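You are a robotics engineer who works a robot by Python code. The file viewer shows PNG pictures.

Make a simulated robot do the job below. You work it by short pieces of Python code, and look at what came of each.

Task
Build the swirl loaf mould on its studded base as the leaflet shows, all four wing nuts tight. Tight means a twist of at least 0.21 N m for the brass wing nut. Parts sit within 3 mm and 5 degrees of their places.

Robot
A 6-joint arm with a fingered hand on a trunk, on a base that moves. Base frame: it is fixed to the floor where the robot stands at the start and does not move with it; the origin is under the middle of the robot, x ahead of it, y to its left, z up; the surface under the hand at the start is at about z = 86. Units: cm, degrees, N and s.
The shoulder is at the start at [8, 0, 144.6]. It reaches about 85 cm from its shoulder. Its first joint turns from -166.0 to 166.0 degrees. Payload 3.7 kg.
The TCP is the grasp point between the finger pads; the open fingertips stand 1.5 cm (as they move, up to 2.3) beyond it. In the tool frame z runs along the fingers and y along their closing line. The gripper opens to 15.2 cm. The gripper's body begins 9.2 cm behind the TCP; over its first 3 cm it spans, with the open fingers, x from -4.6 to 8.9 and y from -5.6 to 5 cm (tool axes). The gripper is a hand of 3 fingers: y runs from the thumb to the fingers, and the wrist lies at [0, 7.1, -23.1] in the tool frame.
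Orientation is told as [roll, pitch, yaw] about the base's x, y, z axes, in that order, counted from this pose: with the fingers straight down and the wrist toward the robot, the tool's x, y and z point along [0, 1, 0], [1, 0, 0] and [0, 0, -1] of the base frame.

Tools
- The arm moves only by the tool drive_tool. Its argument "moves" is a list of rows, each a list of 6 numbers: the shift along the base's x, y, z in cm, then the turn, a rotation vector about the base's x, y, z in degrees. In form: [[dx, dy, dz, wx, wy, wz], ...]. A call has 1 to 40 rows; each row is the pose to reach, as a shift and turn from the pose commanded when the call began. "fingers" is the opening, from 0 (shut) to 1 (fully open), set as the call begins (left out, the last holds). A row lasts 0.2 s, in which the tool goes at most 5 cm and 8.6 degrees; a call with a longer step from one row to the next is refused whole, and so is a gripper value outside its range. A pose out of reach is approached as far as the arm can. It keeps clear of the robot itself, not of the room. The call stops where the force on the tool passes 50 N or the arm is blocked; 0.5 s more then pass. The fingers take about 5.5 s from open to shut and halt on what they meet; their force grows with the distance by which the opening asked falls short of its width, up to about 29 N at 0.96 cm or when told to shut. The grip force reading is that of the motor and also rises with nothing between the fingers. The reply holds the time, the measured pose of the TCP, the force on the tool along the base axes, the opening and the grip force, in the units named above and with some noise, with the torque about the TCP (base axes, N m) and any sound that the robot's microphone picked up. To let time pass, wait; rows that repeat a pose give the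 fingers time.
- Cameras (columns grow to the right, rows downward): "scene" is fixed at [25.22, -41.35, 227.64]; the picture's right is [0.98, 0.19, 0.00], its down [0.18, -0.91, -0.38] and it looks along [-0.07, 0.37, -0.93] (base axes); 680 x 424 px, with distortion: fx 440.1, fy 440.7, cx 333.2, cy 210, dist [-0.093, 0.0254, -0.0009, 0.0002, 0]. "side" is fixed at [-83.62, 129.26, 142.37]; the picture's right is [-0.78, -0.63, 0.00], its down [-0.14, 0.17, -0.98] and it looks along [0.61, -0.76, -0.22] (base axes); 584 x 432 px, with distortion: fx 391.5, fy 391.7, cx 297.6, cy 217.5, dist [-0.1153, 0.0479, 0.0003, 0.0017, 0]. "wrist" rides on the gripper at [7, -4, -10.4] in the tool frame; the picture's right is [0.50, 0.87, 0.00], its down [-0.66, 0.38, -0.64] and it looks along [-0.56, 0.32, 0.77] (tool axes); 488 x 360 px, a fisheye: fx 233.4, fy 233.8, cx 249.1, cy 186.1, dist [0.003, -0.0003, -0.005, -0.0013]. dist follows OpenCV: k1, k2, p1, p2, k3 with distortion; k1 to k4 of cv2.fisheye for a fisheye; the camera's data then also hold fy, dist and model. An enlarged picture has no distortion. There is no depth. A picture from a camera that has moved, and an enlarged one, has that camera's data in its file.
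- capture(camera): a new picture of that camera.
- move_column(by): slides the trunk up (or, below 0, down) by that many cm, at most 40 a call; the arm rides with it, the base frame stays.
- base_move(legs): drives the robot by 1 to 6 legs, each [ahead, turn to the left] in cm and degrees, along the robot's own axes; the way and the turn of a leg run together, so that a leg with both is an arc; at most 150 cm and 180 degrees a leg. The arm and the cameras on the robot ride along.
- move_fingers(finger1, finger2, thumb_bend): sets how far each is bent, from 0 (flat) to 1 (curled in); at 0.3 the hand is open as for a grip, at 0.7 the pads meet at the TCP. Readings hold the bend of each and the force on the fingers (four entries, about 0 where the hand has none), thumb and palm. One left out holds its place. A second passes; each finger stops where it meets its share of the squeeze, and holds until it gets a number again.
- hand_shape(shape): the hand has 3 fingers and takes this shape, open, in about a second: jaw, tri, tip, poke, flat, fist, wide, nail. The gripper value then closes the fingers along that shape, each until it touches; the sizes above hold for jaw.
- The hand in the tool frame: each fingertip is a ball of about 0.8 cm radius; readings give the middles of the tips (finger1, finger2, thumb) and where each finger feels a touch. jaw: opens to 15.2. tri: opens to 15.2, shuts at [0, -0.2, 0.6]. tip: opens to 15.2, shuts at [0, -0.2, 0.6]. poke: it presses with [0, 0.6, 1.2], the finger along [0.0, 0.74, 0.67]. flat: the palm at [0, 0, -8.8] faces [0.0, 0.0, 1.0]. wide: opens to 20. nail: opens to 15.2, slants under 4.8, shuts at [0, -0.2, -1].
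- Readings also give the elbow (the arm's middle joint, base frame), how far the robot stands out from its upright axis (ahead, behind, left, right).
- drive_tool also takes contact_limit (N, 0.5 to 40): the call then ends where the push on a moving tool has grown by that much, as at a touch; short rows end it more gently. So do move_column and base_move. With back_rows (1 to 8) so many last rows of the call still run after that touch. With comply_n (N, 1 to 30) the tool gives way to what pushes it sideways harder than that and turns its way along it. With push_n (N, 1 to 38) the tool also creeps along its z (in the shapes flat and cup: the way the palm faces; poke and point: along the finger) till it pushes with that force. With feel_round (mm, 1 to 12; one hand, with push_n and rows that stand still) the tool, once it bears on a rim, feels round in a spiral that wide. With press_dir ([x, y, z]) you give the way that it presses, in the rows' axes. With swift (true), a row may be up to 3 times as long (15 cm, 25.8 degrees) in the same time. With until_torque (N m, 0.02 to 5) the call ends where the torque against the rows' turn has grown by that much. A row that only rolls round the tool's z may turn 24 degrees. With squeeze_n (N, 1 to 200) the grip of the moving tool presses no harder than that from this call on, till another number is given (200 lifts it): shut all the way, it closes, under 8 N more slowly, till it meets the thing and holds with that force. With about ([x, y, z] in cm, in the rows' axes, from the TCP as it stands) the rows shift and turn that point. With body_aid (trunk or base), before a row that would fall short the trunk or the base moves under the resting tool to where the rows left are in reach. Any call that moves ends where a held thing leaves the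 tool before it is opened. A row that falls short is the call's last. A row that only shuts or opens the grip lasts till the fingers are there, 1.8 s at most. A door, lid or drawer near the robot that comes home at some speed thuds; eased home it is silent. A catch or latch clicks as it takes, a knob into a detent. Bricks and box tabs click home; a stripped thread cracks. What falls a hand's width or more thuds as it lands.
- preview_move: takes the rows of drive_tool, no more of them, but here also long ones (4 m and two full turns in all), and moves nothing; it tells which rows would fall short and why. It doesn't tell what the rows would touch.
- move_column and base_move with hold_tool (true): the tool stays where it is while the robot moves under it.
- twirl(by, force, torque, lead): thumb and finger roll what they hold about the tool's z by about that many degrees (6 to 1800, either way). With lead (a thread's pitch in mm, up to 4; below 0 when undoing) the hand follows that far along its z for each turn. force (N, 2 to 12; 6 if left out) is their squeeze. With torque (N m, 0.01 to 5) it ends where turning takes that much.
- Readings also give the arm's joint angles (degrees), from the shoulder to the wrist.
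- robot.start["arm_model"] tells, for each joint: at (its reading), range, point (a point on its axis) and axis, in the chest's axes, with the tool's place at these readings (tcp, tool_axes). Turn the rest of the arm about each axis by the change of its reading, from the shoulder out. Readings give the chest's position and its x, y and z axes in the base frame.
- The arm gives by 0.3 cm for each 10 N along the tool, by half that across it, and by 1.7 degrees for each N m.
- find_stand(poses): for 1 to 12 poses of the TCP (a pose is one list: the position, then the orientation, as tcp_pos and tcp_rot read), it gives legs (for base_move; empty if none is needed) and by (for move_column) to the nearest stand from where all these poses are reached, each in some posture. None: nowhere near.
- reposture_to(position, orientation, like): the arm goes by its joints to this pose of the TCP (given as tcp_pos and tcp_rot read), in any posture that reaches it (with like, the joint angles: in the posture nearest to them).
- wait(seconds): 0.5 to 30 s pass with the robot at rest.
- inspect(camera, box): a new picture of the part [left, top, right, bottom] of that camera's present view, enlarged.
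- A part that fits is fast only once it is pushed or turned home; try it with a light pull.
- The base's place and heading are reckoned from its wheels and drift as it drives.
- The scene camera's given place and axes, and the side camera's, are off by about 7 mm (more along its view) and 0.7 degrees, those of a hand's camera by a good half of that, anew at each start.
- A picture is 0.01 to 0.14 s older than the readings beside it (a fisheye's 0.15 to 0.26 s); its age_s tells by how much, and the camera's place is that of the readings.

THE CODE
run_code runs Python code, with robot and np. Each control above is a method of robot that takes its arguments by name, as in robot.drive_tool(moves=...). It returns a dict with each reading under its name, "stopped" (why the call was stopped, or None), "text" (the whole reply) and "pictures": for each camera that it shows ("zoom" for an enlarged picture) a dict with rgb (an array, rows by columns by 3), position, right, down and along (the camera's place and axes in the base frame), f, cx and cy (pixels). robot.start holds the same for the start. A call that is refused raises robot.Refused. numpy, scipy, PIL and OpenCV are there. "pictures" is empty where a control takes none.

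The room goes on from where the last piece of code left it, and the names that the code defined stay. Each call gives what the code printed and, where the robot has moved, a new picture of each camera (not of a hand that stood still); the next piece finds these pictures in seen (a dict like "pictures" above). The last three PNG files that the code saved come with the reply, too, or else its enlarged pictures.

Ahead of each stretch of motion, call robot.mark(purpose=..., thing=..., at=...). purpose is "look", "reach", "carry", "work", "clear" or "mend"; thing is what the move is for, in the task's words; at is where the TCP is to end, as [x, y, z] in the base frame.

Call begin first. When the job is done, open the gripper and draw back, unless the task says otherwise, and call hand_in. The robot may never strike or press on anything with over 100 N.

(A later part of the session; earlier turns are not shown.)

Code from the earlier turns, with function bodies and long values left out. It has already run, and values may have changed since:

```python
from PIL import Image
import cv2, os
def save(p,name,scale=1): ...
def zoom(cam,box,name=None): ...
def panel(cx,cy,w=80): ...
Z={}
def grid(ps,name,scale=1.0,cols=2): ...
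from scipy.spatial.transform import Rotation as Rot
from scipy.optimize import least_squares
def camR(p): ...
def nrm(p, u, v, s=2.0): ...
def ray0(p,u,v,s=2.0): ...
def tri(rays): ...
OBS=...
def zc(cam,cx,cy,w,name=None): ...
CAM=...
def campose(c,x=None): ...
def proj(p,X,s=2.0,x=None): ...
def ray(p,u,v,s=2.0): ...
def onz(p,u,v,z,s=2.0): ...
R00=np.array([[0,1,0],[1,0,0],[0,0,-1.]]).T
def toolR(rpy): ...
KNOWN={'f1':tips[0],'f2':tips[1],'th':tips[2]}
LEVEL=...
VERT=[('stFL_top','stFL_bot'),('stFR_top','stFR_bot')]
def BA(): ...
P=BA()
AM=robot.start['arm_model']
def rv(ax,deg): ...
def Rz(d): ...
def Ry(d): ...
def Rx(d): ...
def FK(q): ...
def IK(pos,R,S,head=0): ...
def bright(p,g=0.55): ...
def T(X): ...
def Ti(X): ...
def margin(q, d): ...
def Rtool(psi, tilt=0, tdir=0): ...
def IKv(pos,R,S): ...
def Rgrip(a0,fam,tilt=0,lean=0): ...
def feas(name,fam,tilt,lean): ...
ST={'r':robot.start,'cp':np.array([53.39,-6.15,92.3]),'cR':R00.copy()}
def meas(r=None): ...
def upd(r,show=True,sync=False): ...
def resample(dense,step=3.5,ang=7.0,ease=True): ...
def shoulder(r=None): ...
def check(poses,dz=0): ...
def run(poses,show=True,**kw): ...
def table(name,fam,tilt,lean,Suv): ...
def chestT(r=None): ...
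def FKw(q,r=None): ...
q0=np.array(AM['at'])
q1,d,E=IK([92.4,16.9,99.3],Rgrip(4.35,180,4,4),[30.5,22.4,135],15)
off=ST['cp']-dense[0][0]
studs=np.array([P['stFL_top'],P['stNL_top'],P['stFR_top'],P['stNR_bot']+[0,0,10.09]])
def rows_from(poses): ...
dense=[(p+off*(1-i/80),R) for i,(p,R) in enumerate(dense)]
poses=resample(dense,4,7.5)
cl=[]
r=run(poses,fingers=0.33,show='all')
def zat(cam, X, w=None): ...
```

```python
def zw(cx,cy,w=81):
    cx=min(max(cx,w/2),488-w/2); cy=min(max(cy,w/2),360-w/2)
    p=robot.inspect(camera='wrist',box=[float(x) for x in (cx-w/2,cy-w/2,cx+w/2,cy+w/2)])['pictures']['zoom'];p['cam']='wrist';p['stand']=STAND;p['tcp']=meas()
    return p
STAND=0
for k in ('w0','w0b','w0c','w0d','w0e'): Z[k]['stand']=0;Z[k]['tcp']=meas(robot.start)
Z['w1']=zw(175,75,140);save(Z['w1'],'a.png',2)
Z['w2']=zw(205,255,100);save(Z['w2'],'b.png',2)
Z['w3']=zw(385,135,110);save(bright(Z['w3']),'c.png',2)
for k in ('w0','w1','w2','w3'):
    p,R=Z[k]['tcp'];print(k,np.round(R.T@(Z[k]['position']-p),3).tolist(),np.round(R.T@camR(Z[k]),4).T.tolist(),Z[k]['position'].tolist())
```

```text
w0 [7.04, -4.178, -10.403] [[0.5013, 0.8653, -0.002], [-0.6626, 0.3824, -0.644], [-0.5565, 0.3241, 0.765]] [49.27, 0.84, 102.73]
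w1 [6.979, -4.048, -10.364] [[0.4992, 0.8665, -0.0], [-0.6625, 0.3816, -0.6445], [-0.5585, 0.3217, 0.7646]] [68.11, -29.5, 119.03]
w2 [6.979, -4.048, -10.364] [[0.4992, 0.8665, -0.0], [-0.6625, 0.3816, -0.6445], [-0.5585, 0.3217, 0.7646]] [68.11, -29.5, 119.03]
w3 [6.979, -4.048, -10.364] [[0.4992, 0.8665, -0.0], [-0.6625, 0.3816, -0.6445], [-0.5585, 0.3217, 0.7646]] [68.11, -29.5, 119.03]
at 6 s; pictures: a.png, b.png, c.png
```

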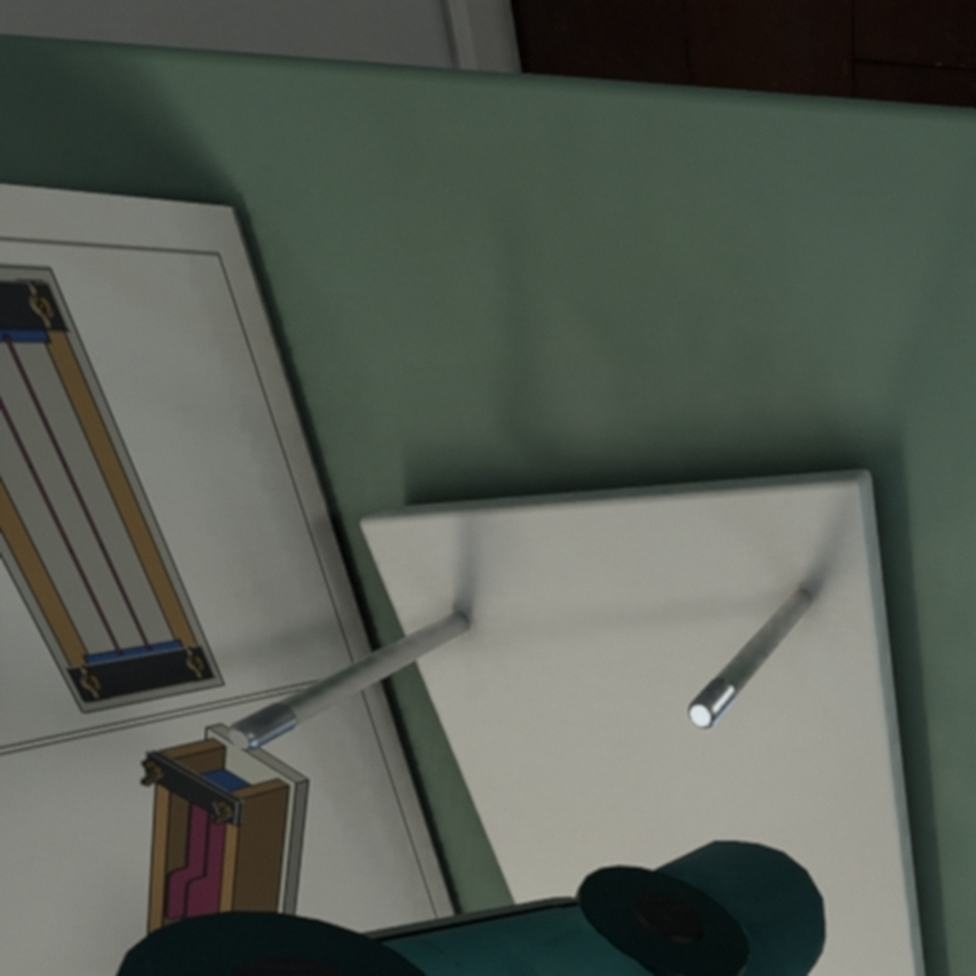

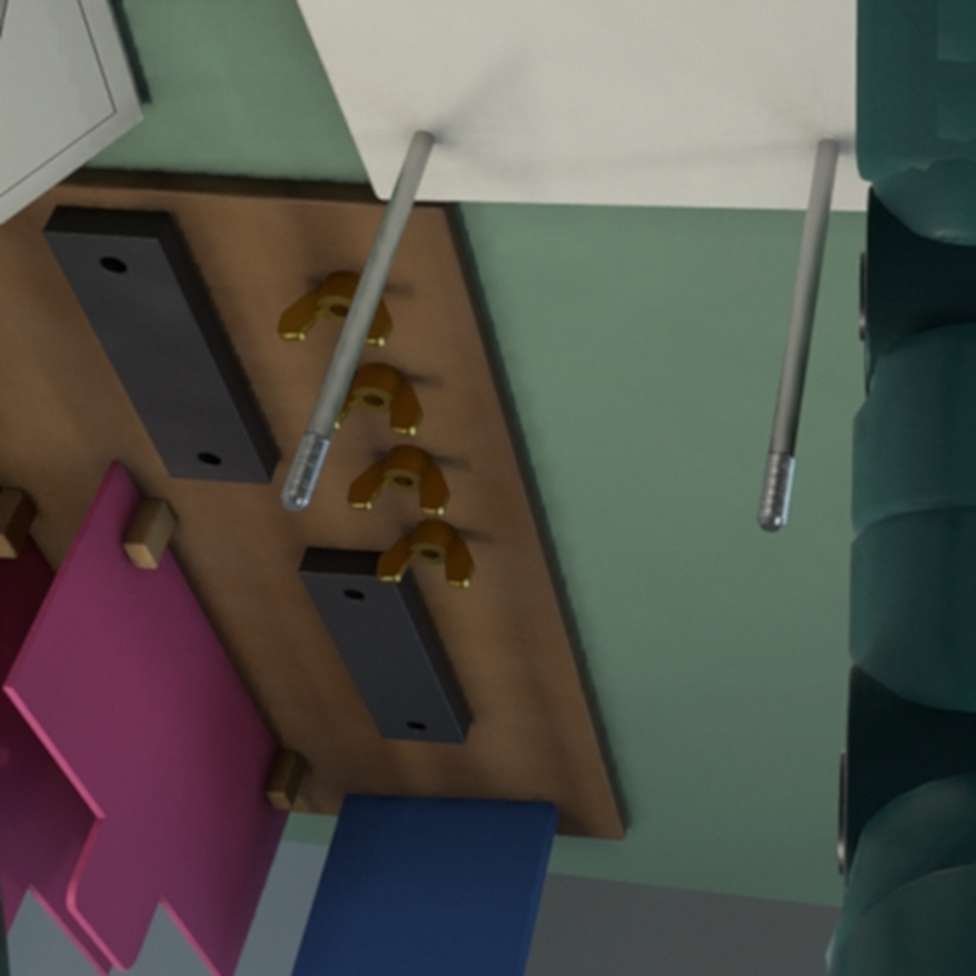

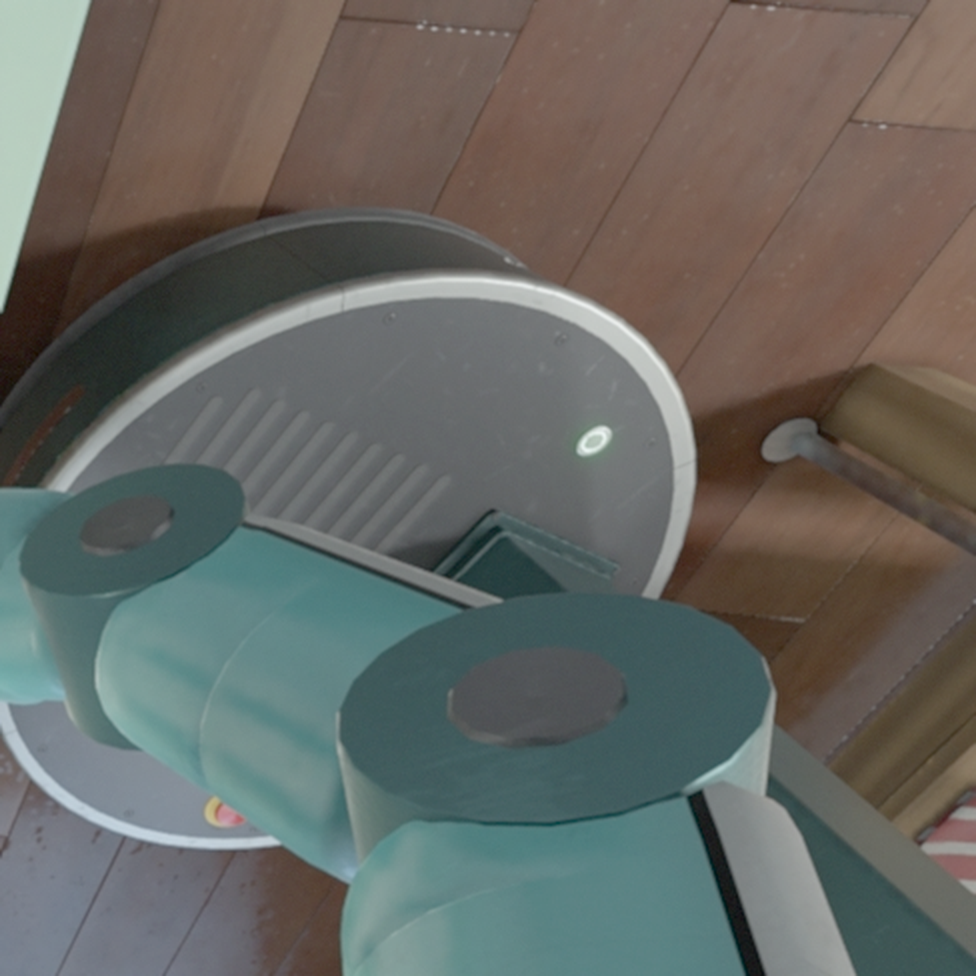

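```python
def add(k,*o): OBS.setdefault(k,[]).append(o)
for k,u,v in [('stNR_top',701,715),('stNR_bot',806,598),('stFR_top',235,738),('stFR_bot',461,621),('leafin',219,254)]: add(k,'w1',u,v)
for k,u,v in [('stFL_top',295,502),('stFL_bot',425,137),('stNL_top',771,524),('stNL_bot',828,145),('bar2_hR',113,264),('bar2_hL',209,458),('bar1_hR',354,594),('bar1_hL',416,726),('trayNR',443,207),('trayNL',622,838),('divN_R',8,689),('nut1',432,552),('nut2',404,480),('nut3',373,399),('nut4',339,310)]: add(k,'w2',u,v)
for k,u,v in [('nut1',157,223),('nut2',205,358),('nut3',254,497),('nut4',304,639)]: add(k,'t2',u,v)
add('led','w3',594,440);add('led','o5',289,474)
add('stNR_top','b2',756,543);add('stNR_top','h2',473,721);add('stFR_top','h2',263,710);add('stNL_bot','b3',399,362);add('stNL_bot','s2',449,706)
add('stNL_bot','w0b',570,608);add('stNR_bot','w0',172,353);add('stFR_bot','w0',439,366)
del OBS['leafin']
LEVEL[0].append('stNR_top');LEVEL[1].append('stNL_bot');LEVEL.append(['nut1','nut2','nut3','nut4']);VERT+= [('stNL_top','stNL_bot'),('stNR_top','stNR_bot')]
CAM['wrist']=dict(x=np.zeros(6));DR={0:np.zeros(3)}
PIV=np.array([70.,10,0])
def o2w(p,R=None,d=None):
    d=DR[STAND] if d is None else d;A=Rz(d[2]);q=A@(np.asarray(p,float)-PIV)+PIV+[d[0],d[1],0]
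    return q if R is None else (q,A@R)
def w2o(p,R=None):
    d=DR[STAND];A=Rz(-d[2]);q=A@(np.asarray(p,float)-PIV-[d[0],d[1],0])+PIV
    return q if R is None else (q,A@R)
def ppose(p,x=None,d=None):
    c=p['cam']
    if c!='wrist': return campose(c,x)
    x=CAM[c]['x'] if x is None else x
    if 'R0' not in p: p['R0']=camR(p)
    o,R=o2w(p['position'],p['R0'],DR[p['stand']] if d is None else d)
    return o+R@x[:3],R@Rot.from_rotvec(np.radians(x[3:6])).as_matrix()
def proj(p,X,s=2.0,pose=None):
    o,R=pose or ppose(p); q=(np.asarray(X,float)-o)@R
    return np.stack([(q[...,0]/q[...,2]*p['f']+p['cx']+0.5)*s-0.5,(q[...,1]/q[...,2]*p['f']+p['cy']+0.5)*s-0.5],-1)
def ray(p,u,v,s=2.0):
    o,R=ppose(p); return o,R@nrm(p,u,v,s)
def BA(verbose=True):
    global P
    names=list(OBS);sts=[k for k in DR if k>0];n0=18+3*len(sts)
    X0=[P[k] if k in P else tri([ray(Z[a],u,v) for a,u,v in OBS[k]])[0] for k in names]
    keys={a for k in names for a,u,v in OBS[k]}
    def res(q):
        xs={'scene':q[:6],'side':q[6:12],'wrist':q[12:18]};ds={0:np.zeros(3),**{k:q[18+3*i:21+3*i] for i,k in enumerate(sts)}}
        Pp=dict(zip(names,q[n0:].reshape(-1,3)))
        po={a:ppose(Z[a],xs[Z[a]['cam']],ds[Z[a].get('stand',0)]) for a in keys}
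        r=[q[:18]/np.array([.6,.6,1.0,.5,.5,.5]*2+[.3,.3,.5,.3,.3,.3]),q[18:n0]/3]
        for k in names:
            for a,u,v in OBS[k]: r.append((proj(Z[a],Pp[k],pose=po[a])-[u,v])/1.2)
            if k in KNOWN: r.append((Pp[k]-KNOWN[k])/0.08)
        for L in LEVEL:
            z=np.array([Pp[k][2] for k in L]); r.append((z-z.mean())/0.02)
        for a,b in VERT: r.append((Pp[a]-Pp[b])[:2]/0.02)
        return np.concatenate(r)
    sol=least_squares(res,np.concatenate([CAM['scene']['x'],CAM['side']['x'],CAM['wrist']['x'],*[DR[k] for k in sts],np.ravel(X0)]),loss='soft_l1',max_nfev=40)
    q=sol.x; CAM['scene']['x']=q[:6];CAM['side']['x']=q[6:12];CAM['wrist']['x']=q[12:18]
    for i,k in enumerate(sts): DR[k]=q[18+3*i:21+3*i]
    P=dict(zip(names,q[n0:].reshape(-1,3)))
    print({c:CAM[c]['x'] for c in CAM},DR)
    for k in P:
        e=[(a,round(float(np.linalg.norm(proj(Z[a],P[k])-[u,v])),1)) for a,u,v in OBS[k]]
        if verbose or max(x[1] for x in e)>2: print(k,T(P[k]),e)
BA()
grid([Z['w0c'],Z['w0d'],Z['w0e']],'a.png',1,3)
```

```text
{'scene': array([-0.53, -0.24, -0.2 ,  0.55, -0.01,  0.34]), 'side': array([ 0.01, -0.2 ,  0.74,  0.35, -0.24, -0.03]), 'wrist': array([-0.65,  0.46,  1.23, -0.  ,  0.76, -0.19])} {0: array([0., 0., 0.])}
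stFL_top [70.16 -8.09 98.57] [('b1', 0.6), ('s2', 0.8), ('w2', 1.0)]
stNL_top [59.91 -9.53 98.59] [('b1', 0.4), ('s2', 1.3), ('w2', 0.2)]
stFR_top [ 74.4  -38.29  98.59] [('b2', 0.6), ('s2', 1.6), ('w1', 3.4), ('h2', 0.6)]
stFL_bot [70.16 -8.1  88.46] [('b1', 1.1), ('s2', 0.7), ('w2', 0.6)]
stFR_bot [ 74.4  -38.29  88.46] [('b2', 0.1), ('s2', 0.9), ('w1', 1.3), ('w0', 2.0)]
stNR_bot [ 64.09 -39.71  88.46] [('b2', 1.0), ('s2', 0.8), ('w1', 3.6), ('w0', 1.5)]
baseFL [71.73 -5.27 88.45] [('b1', 0.9), ('s2', 2.6)]
baseFR [ 76.64 -40.65  88.45] [('b2', 0.4), ('s2', 2.2)]
baseNR [ 62.55 -42.57  88.45] [('b2', 0.3), ('s2', 1.1)]
sideF_hL [97.06 36.66 94.74] [('t1', 0.4), ('s1', 0.8)]
sideN_hL [91.93 32.27 94.74] [('t1', 0.1), ('s1', 0.2)]
sideF_hR [99.55  6.26 94.74] [('t2', 0.1), ('s1', 0.2)]
sideN_hR [94.22  1.84 94.74] [('t2', 0.1), ('s1', 0.2)]
bar1_hL [74.76 29.13 87.74] [('t1', 0.9), ('s1', 0.9), ('w2', 0.6)]
bar1_hR [75.84 18.79 87.74] [('t2', 0.2), ('s1', 0.2), ('w2', 0.4)]
bar2_hL [79.46 10.53 87.74] [('t2', 0.3), ('s1', 1.0), ('w2', 0.3)]
bar2_hR [80.35  0.21 87.74] [('t2', 0.5), ('s1', 0.9), ('w2', 0.6)]
end1_a [69.93 38.43 94.74] [('t1', 0.8), ('s1', 1.7)]
end1_b [78.99 40.27 94.74] [('t1', 0.2), ('s1', 0.2)]
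end1_c [70.13 37.35 94.73] [('t1', 0.8), ('s1', 1.1)]
end2_a [87.19  9.63 94.74] [('t2', 0.4), ('s1', 2.8)]
end2_b [87.9   0.49 94.74] [('t2', 0.3), ('s1', 0.7)]
divN_L [81.57 39.12 94.55] [('t1', 0.0), ('s1', 0.1)]
divF_L [86.55 39.57 94.55] [('t1', 0.1), ('s1', 0.2)]
divN_R [83.67 13.11 94.55] [('t2', 0.6), ('s1', 0.6), ('w2', 0.6)]
divF_R [88.66 13.56 94.55] [('t2', 0.2), ('s1', 0.7)]
trayNL [67.32 40.8  86.65] [('t1', 0.5), ('s1', 1.9), ('w2', 2.0)]
trayFL [99.06 43.45 86.65] [('t1', 0.5), ('s1', 1.2)]
trayNR [70.77 -2.77 86.66] [('t2', 0.7), ('s1', 1.7), ('w2', 0.8)]
f2 [ 51.52 -29.27  91.68] [('h1', 0.4), ('s2', 1.9)]
th [ 41.37 -18.59  91.74] [('h1', 0.6), ('s2', 0.3)]
f1 [ 55.71 -15.21  91.7 ] [('s2', 1.1)]
tabNL [48.98 47.71 85.92] [('o3', 2.4), ('s1', 0.7)]
tabNR [ 48.92 -49.4   85.92] [('o1', 0.6), ('s2', 0.4)]
stoolA [44.13 51.16 47.99] [('o3', 1.5), ('o2', 3.5)]
stoolB [21.51 51.23 48.48] [('o3', 0.2), ('o2', 0.3)]
estop [-1.7  20.69 25.49] [('o3', 1.0), ('o2', 1.5)]
leafBL [78.78 -5.1  86.76] [('b1', 0.3), ('s1', 0.6)]
leafTL [ 93.78  -5.05 112.55] [('leaf', 0.2), ('o2', 0.6)]
leafTR [ 93.72 -46.88 112.27] [('leaf', 0.1), ('o2', 0.5)]
stNR_top [ 64.09 -39.7   98.59] [('w1', 0.7), ('b2', 0.6), ('h2', 0.3)]
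stNL_bot [59.91 -9.53 88.46] [('w2', 1.4), ('b3', 0.3), ('s2', 1.3), ('w0b', 0.9)]
nut1 [72.75 15.34 87.63] [('w2', 1.0), ('t2', 0.7)]
nut2 [73.15 10.7  87.63] [('w2', 0.3), ('t2', 0.3)]
nut3 [73.55  6.02 87.63] [('w2', 0.3), ('t2', 0.3)]
nut4 [73.94  1.37 87.63] [('w2', 1.0), ('t2', 0.8)]
led [-12.57 -16.15  25.47] [('w3', 0.5), ('o5', 0.8)]
at 6 s; pictures: a.png
```

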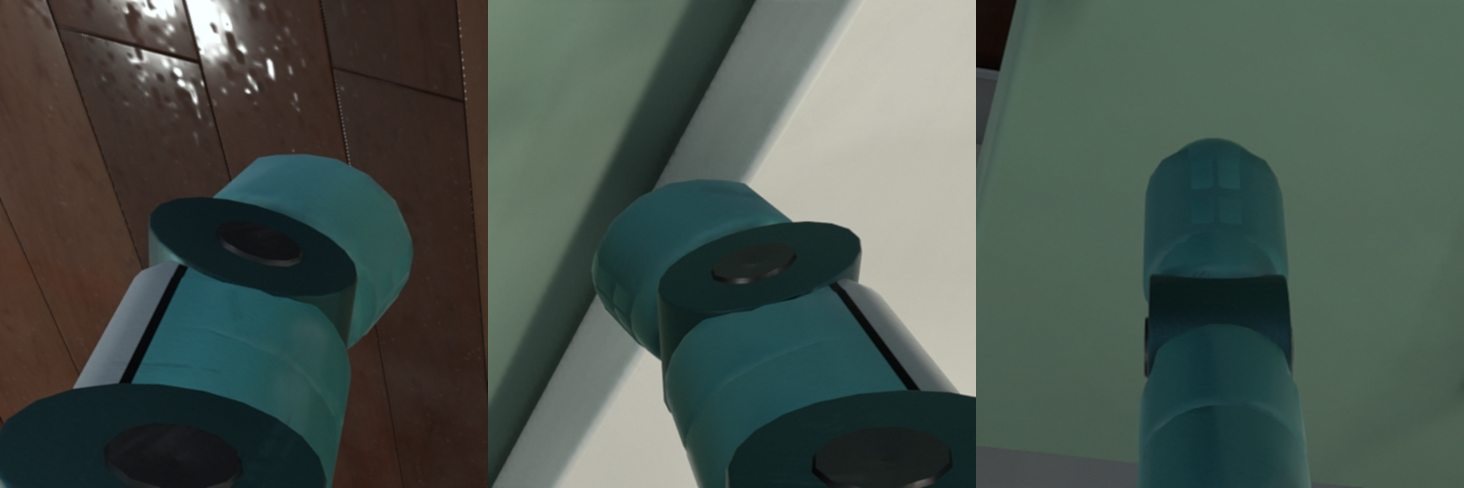

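```python
def draw(p,pts=(),lines=(),circ=(),s=2.0,g=1.0,pose=None):
    im=np.array(Image.fromarray(bright(p,g)).resize((int(p['rgb'].shape[1]*s),int(p['rgb'].shape[0]*s)),Image.LANCZOS))
    pose=pose or ppose(p);o,R=pose
    I=lambda uv:tuple(int(round(x*16)) for x in np.clip(uv,-1e5,1e5))
    for X in pts:
        if (np.asarray(X)-o)@R[:,2]>0: cv2.circle(im,I(proj(p,X,s,pose)),32,(255,0,0),-1,cv2.LINE_AA,4)
    for a,b in lines:
        if min((np.asarray(a)-o)@R[:,2],(np.asarray(b)-o)@R[:,2])>0.3: cv2.line(im,I(proj(p,a,s,pose)),I(proj(p,b,s,pose)),(0,255,0),1,cv2.LINE_AA,4)
    for X,r_ in circ:
        d=np.asarray(X)-o;e1=np.cross(d,R[:,1]);e1/=np.linalg.norm(e1);e2=np.cross(d,e1);e2/=np.linalg.norm(e2)
        c=[X+r_*(np.cos(t)*e1+np.sin(t)*e2) for t in np.linspace(0,2*np.pi,40)]
        for a,b in zip(c[:-1],c[1:]): cv2.line(im,I(proj(p,a,s,pose)),I(proj(p,b,s,pose)),(255,255,0),1,cv2.LINE_AA,4)
    return im
def tipsw(r=None):
    r=r or ST['r'];p,R=o2w(*meas(r));return p+np.array(r['fingertips'])@R.T
tips0=np.array([53.31,-6.15,92.33])+np.array([[7.27,4.2,.62],[-7.27,4.2,.62],[0,-8.4,.62]])@R00.T
Z['w4']=zw(258,165,180)
ims=[]
for x in (CAM['wrist']['x'],np.zeros(6)):
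    ims+=[draw(Z[k],circ=[(t,.8) for t in tips0],s=1,g=.7,pose=ppose(Z[k],x)) for k in ('w0c','w0d','w0e')]
    ims.append(draw(Z['w4'],circ=[(t,.8) for t in tipsw()],s=1,g=.7,pose=ppose(Z['w4'],x)))
grid(ims,'a.png',0.8,4)
save(draw(Z['h2'],circ=[(t,.8) for t in tipsw()],g=.7)[250:650,400:850],'b.png',2)
```

```text
at 6 s; pictures: a.png, b.png
```

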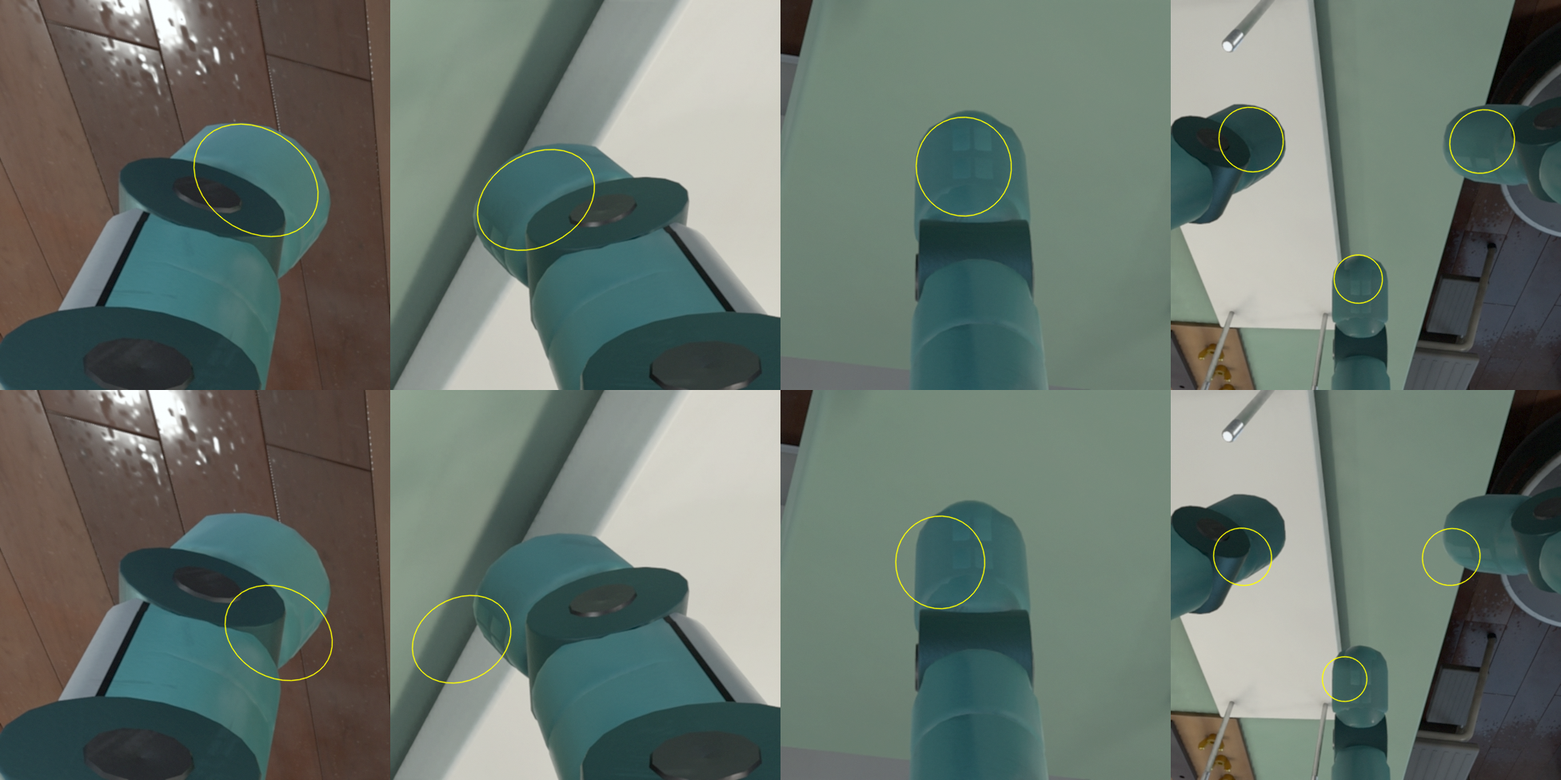

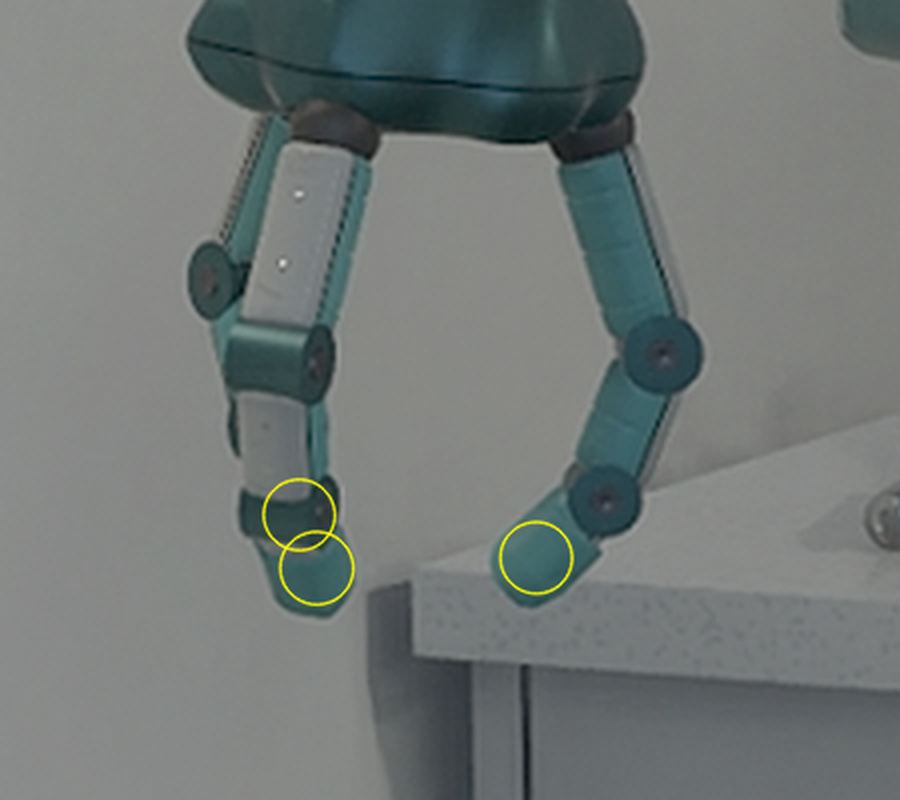

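```python
KNOWN.update({'f1':tips0[0],'f2':tips0[1],'th':tips0[2]})
add('f2','w0e',477,414)
CM=np.array([6.99,-4.036,-10.40]);c_,s_=np.cos(np.radians(40.12)),np.sin(np.radians(40.12))
CR=np.array([[.5,.866025,0],[-.866025*c_,.5*c_,-s_],[-.866025*s_,.5*s_,c_]]).T
def tcp_from(p):
    R=camR(p)@CR.T; return np.array(p['position'])-R@CM,R
p_,R_=tcp_from(Z['w4']);t1=p_+np.array([[2.927,1.69,.68],[-2.927,1.69,.68],[0,-3.38,.68]])@R_.T
print(p_-ST['cp'])
for k,X,uv in zip(('g1','g2','gt'),t1,((775,355),(473,702),(198,350))): KNOWN[k]=X;P[k]=X;add(k,'w4',*uv)
BA(False)
BASEF={'estop':P['estop']-[-0.11,-0.03,0],'led':P['led']-[-0.11,-0.03,0]};print(BASEF)
robot.mark(purpose='reach',thing='near side board',at=[float(x) for x in Ti([92.4,16.9,108.9])])
r=upd(robot.base_move(legs=[[0,58.3],[30.4,0],[0,-26.8]]),show='all',sync=True)
STAND=1;DR[1]=np.zeros(3)
Z['o6']=zc('scene',380,235,200);save(bright(Z['o6']),'a.png',2)
```

```text
[0.01 0.04 0.03]
{'scene': array([-0.63, -0.29, -0.44,  0.55, -0.01,  0.3 ]), 'side': array([ 0.21, -0.18,  0.4 ,  0.36, -0.28, -0.02]), 'wrist': array([-0.66,  0.45,  1.2 , -0.02,  0.78, -0.25])} {0: array([0., 0., 0.])}
stFR_top [ 74.42 -38.29  98.59] [('b2', 0.5), ('s2', 1.6), ('w1', 3.6), ('h2', 0.7)]
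stFR_bot [ 74.42 -38.28  88.46] [('b2', 0.2), ('s2', 0.8), ('w1', 1.1), ('w0', 2.6)]
stNR_bot [ 64.1  -39.71  88.45] [('b2', 0.7), ('s2', 0.7), ('w1', 3.3), ('w0', 2.1)]
baseFL [71.73 -5.21 88.45] [('b1', 0.9), ('s2', 2.6)]
baseFR [ 76.67 -40.65  88.45] [('b2', 0.4), ('s2', 2.3)]
end2_a [87.2   9.72 94.76] [('t2', 0.4), ('s1', 2.8)]
f2 [ 51.48 -29.25  91.66] [('h1', 0.7), ('s2', 2.1), ('w0e', 0.2)]
tabNL [48.9  47.84 85.9 ] [('o3', 2.5), ('s1', 0.7)]
stoolA [44.05 51.29 47.92] [('o3', 1.5), ('o2', 3.6)]
{'estop': array([-7.55, 19.39, 25.36]), 'led': array([ -7.5 , -19.07,  25.25])}
clock: 12.6; tcp_pos: [83.44, 41.81, 108.82]; tcp_rot: [-3.7, 3.9, -159.0]; force: [-1.2, -0.8, 0.5]; wrist_torque: [-0.03, 0.01, -0.06]; gripper_width: 4.87; finger_force: 0.0; shape: jaw; bend: [0.57, 0.57, 0.57]; finger forces: [0.0, 0.0, 0.1, 0.0, 0.0, 0.0]; fingertips: [[2.94, 1.78, 0.7], [-2.91, 1.65, 0.74], [0.04, -3.37, 0.61]]; joint angles: [23.3, 49.4, 0.0, 61.9, 12.7, -68.9, 168.5]; elbow: [50.45, 33.67, 124.84]; trunk travel left (down, up): [-80.6, 3.4]; robot x, y, heading: [15.96, 25.09, 31.3]; stands out: [73.4, 26.8, 30.4, 32.2]; chest position: [15.79, 25.48, 144.49]; chest axes: [[0.8532, 0.5216, -0.0003], [-0.5216, 0.8532, -0.0004], [0.0, 0.0005, 1.0]]
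at 13 s; pictures: scene, wrist, side, a.png
```

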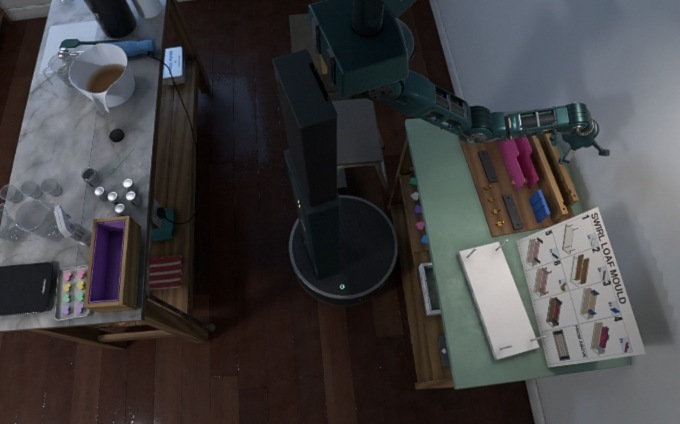

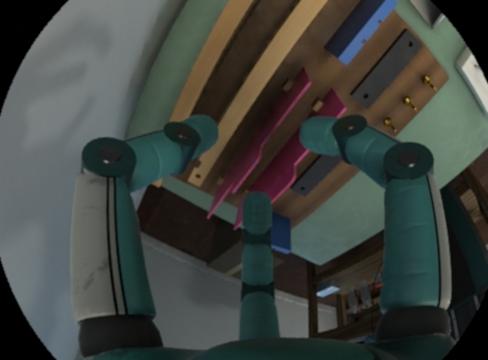

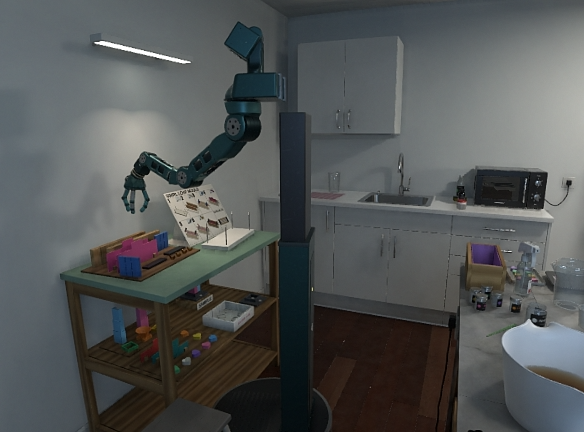

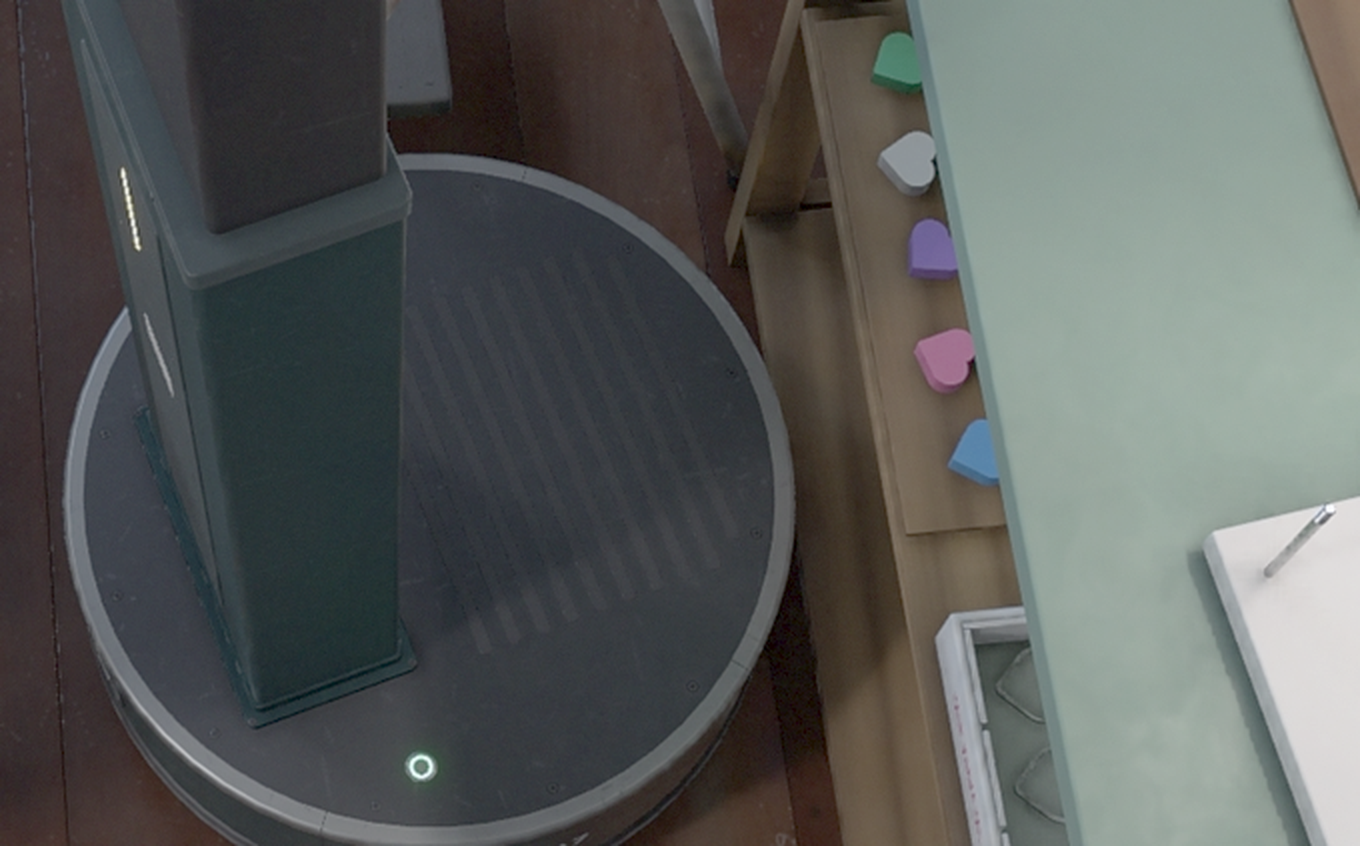

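```python
def wcap():
    p=robot.capture(camera='wrist')['pictures']['wrist'];p['cam']='wrist';p['stand']=STAND;return p
def wpix(p,X):
    o,R=ppose(p);q=(np.asarray(X,float)-o)@R
    th=np.arctan2(np.hypot(q[0],q[1]),q[2]);k=p['dist'];td=th*(1+k[0]*th**2+k[1]*th**4+k[2]*th**6+k[3]*th**8);ph=np.arctan2(q[1],q[0])
    return np.array([p['cx']+p['f']*td*np.cos(ph),p['cy']+p['fy']*td*np.sin(ph)])
def zwat(X,w=81):
    uv=wpix(wcap(),X);return zw(uv[0],uv[1],w)
def blob(p,X,rad=0.38,dark=True):
    o,R=ppose(p);uv=proj(p,X,1.0);rp=rad*p['f']/((X-o)@R[:,2])
    g=cv2.GaussianBlur(p['rgb'].astype(np.float32).mean(2),(0,0),0.7)
    if not dark: g=255-g
    dog=cv2.GaussianBlur(g,(0,0),rp*0.5)/(cv2.GaussianBlur(g,(0,0),rp*1.1)+2)
    yy,xx=np.mgrid[:g.shape[0],:g.shape[1]];m=np.hypot(xx-uv[0],yy-uv[1])<rp*2.5
    i=np.argmin(np.where(m,dog,9));c=np.array([xx.flat[i],yy.flat[i]],float)
    for _ in range(3):
        d=np.hypot(xx-c[0],yy-c[1]);bg=np.median(g[(d>1.4*rp)&(d<1.8*rp)]);fg=np.median(g[d<0.5*rp])
        w=np.clip(((bg-g)/(bg-fg)-0.3)/0.3,0,1)*(d<1.6*rp);c=np.array([(w*xx).sum(),(w*yy).sum()])/w.sum()
    return (c+0.5)*2-0.5
def crop(im,uv,h=110):
    im=cv2.copyMakeBorder(im,h,h,h,h,cv2.BORDER_CONSTANT);u,v=int(round(uv[0]))+h,int(round(uv[1]))+h
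    u=min(max(u,h),im.shape[1]-h);v=min(max(v,h),im.shape[0]-h);return im[v-h:v+h,u-h:u+h].copy()
def survey(names,tag):
    ims=[];out=[]
    for k in names:
        p=zwat(P[k]);Z[tag+k]=p
        uv=blob(p,P[k],*( (0.25,True) if k.startswith('nut') else (0.22,False) if k.startswith('st') else (0.38,True)))
        im=draw(p,pts=[P[k]],g=.6);cv2.drawMarker(im,(int(round(uv[0])),int(round(uv[1]))),(0,255,0),cv2.MARKER_CROSS,14,1)
        ims.append(crop(im,uv));out.append((k,tag+k,*uv))
    grid(ims,'a.png',1.3,4);return out
sv=survey(['sideN_hL','bar1_hL','bar2_hL','bar2_hR','nut1','nut2','nut3','nut4'],'A_')
for k,a,u,v in sv: print(k,T(onz(Z[a],u,v,P[k][2])-P[k]))
print('led',onz(Z['o6'],421,766,25.25),np.array([15.79,25.48,0])+Rz(31.44)@BASEF['led'])
print(tcp_from(Z['A_nut1'])[0],meas()[0])
```

```text
sideN_hL [-0.29 -0.97  0.  ]
bar1_hL [-0.27 -0.96  0.  ]
bar2_hL [-0.38 -0.83  0.  ]
bar2_hR [-0.35 -0.91  0.  ]
nut1 [-0.68 -0.06  0.  ]
nut2 [ 0.66 -0.47  0.  ]
nut3 [ 0.61 -0.45  0.  ]
nut4 [ 0.59 -0.4   0.  ]
led [19.42  5.13 25.25] [19.33  5.3  25.25]
[ 83.38  41.63 108.79] [ 83.44  41.81 108.82]
at 13 s; pictures: a.png
```

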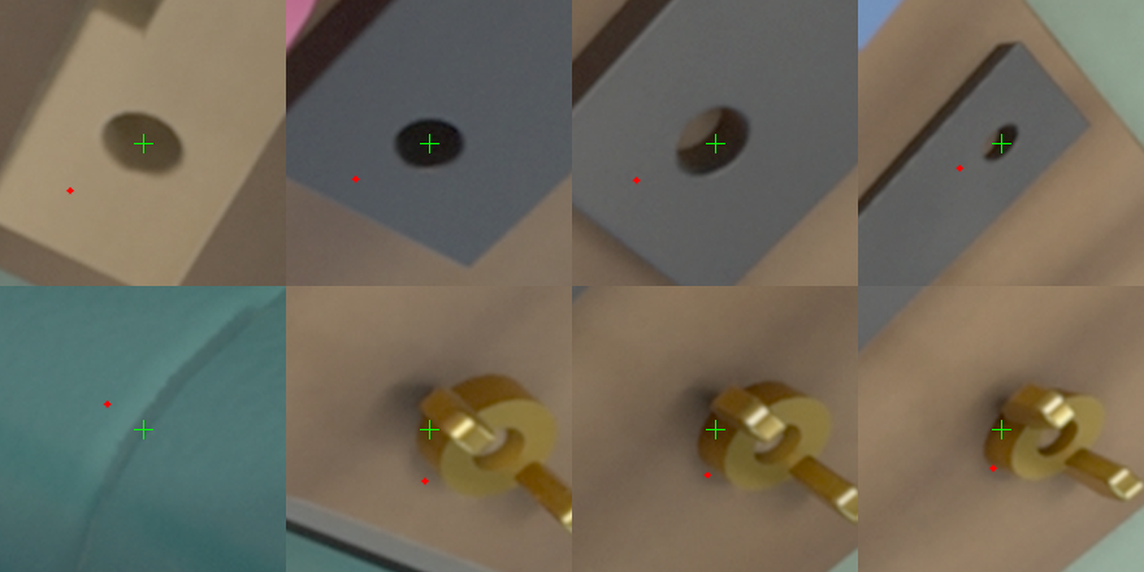

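```python
Z['h4']=zat('side',meas()[0]+[0,0,3]);Z['h5']=zat('scene',meas()[0])
a=[crop(draw(Z[k],circ=[(t,.9) for t in tipsw()],g=.7),proj(Z[k],meas()[0]),250) for k in ('h4','h5')]
grid(a,'b.png',1.4)
sv=survey(['sideN_hL','bar1_hL','bar2_hL','bar2_hR'],'A_')
for k,a,u,v in sv: print(k,T(onz(Z[a],u,v,P[k][2])-P[k]),tcp_from(Z[a])[0],Z[a]['age_s'])
p_,R_=tcp_from(Z['A_bar2_hR']);print(Rot.from_matrix(R_@R00.T).as_euler('xyz',degrees=True))
print(robot.preview_move(moves=[[0,0,0,0,0,0]])['text'],tipsw())
```

```text
sideN_hL [-0.29 -0.97  0.  ] [ 83.38  41.63 108.79] 0.199
bar1_hL [-0.27 -0.96  0.  ] [ 83.38  41.63 108.79] 0.199
bar2_hL [-0.38 -0.83  0.  ] [ 83.38  41.63 108.79] 0.199
bar2_hR [-0.35 -0.91  0.  ] [ 83.38  41.63 108.79] 0.199
[  -3.84    3.97 -159.01]
every row is in reach
fingertips at the last pose, as now bent (base frame): [[82.9, 38.5, 107.8], [80.8, 43.9, 108.2], [86.6, 43.0, 108.4]] [[ 82.87  38.5  107.81]
 [ 80.88  43.99 108.16]
 [ 86.62  43.03 108.44]]
at 13 s; pictures: scene, wrist, side, b.png, a.png
```

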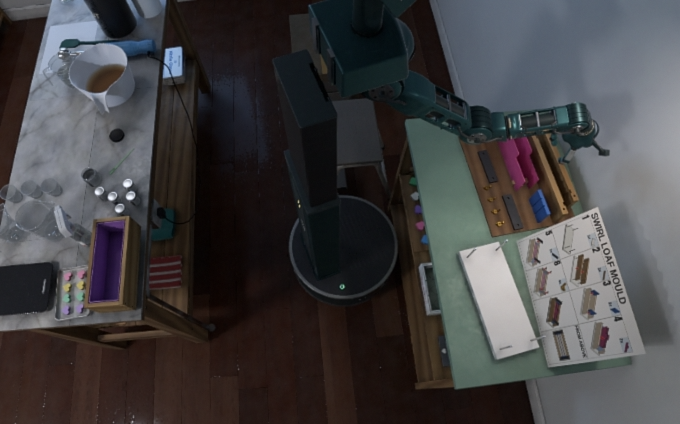

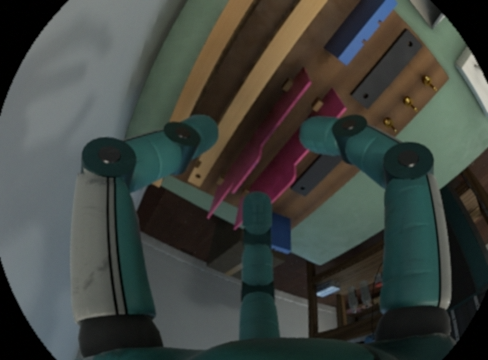

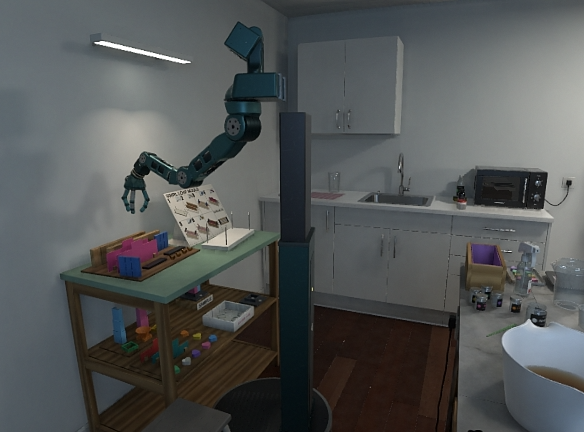

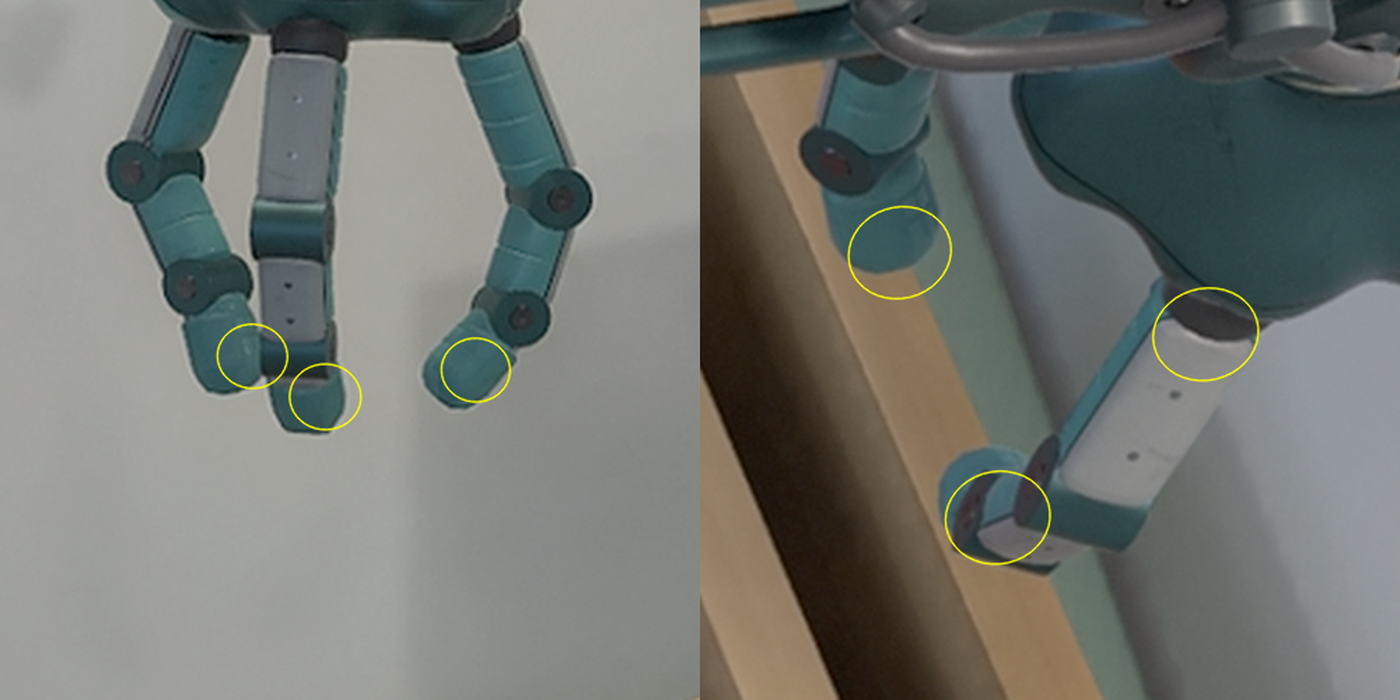

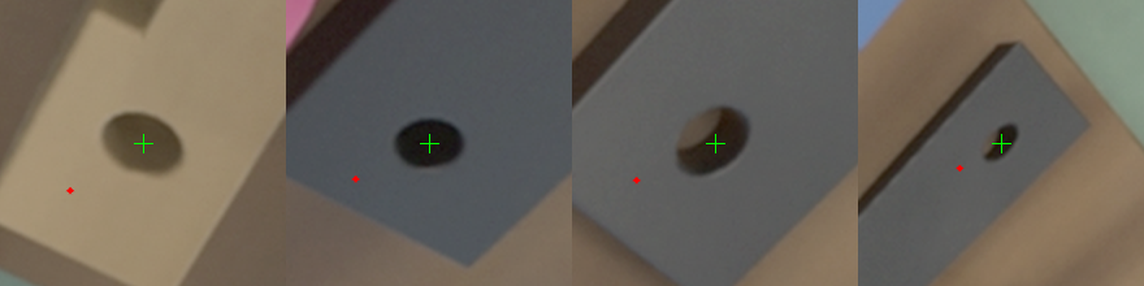

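```python
def sync():
    ST['cp'],ST['cR']=tcp_from(wcap())
def column(by,show=True,**kw):
    r=upd(robot.move_column(by=float(by),**kw),show)
    if not r['stopped'] and not kw.get('hold_tool'): ST['cp']=ST['cp']+[0,0,by]
    return r
r=column(-9.5,show='all');sync();print(ST['cp'])
sv=survey(['sideN_hL','sideF_hL','bar1_hL','bar1_hR','bar2_hL','bar2_hR'],'B_')
for k,a,u,v in sv: print(k,T(onz(Z[a],u,v,P[k][2])-P[k]),u,v)
Z['h4']=zat('side',meas()[0]+[0,0,3]);Z['h5']=zat('scene',meas()[0])
def tipsw(r=None):
    r=r or ST['r'];p,R=o2w(*tcp_from(wcap()));return p+np.array(r['fingertips'])@R.T
a=[crop(draw(Z[k],circ=[(t,.9) for t in tipsw()],g=.7),proj(Z[k],meas()[0]),250) for k in ('h4','h5')]
grid(a,'b.png',1.2)
```

```text
clock: 14.4; tcp_pos: [83.45, 41.82, 99.42]; tcp_rot: [-3.7, 3.9, -159.0]; force: [-0.7, -0.7, 0.0]; wrist_torque: [-0.01, 0.02, 0.02]; gripper_width: 4.87; finger_force: 0.0; shape: jaw; bend: [0.57, 0.57, 0.57]; finger forces: [0.0, 0.0, 0.0, 0.0, 0.0, 0.0]; fingertips: [[2.94, 1.78, 0.7], [-2.91, 1.65, 0.74], [0.04, -3.37, 0.61]]; joint angles: [23.3, 49.4, 0.0, 62.0, 12.7, -69.0, 168.6]; elbow: [50.46, 33.43, 115.67]; trunk travel left (down, up): [-71.1, 12.9]; robot x, y, heading: [15.97, 25.09, 31.4]; stands out: [73.4, 26.8, 30.4, 32.2]; chest position: [15.66, 25.39, 135.07]; chest axes: [[0.853, 0.5219, 0.0001], [-0.5219, 0.853, 0.0], [-0.0001, 0.0, 1.0]]
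[83.43 41.72 99.35]
sideN_hL [-0.16  2.04  0.  ] 483.83418337917647 534.2377668548094
sideF_hL [-0.86 -0.4   0.  ] 636.2954019300166 448.97751230396466
bar1_hL [-0.12 -0.8   0.  ] 497.6363406599907 427.3177427399831
bar1_hR [-0.2  -0.65  0.  ] 492.12738203578516 460.42360019958767
bar2_hL [-0.26 -0.63  0.  ] 452.9878387585711 527.1001224701797
bar2_hR [-0.32 -0.67  0.  ] 548.5043579165571 739.9752739710874
at 14 s; pictures: scene, wrist, side, a.png, b.png
```

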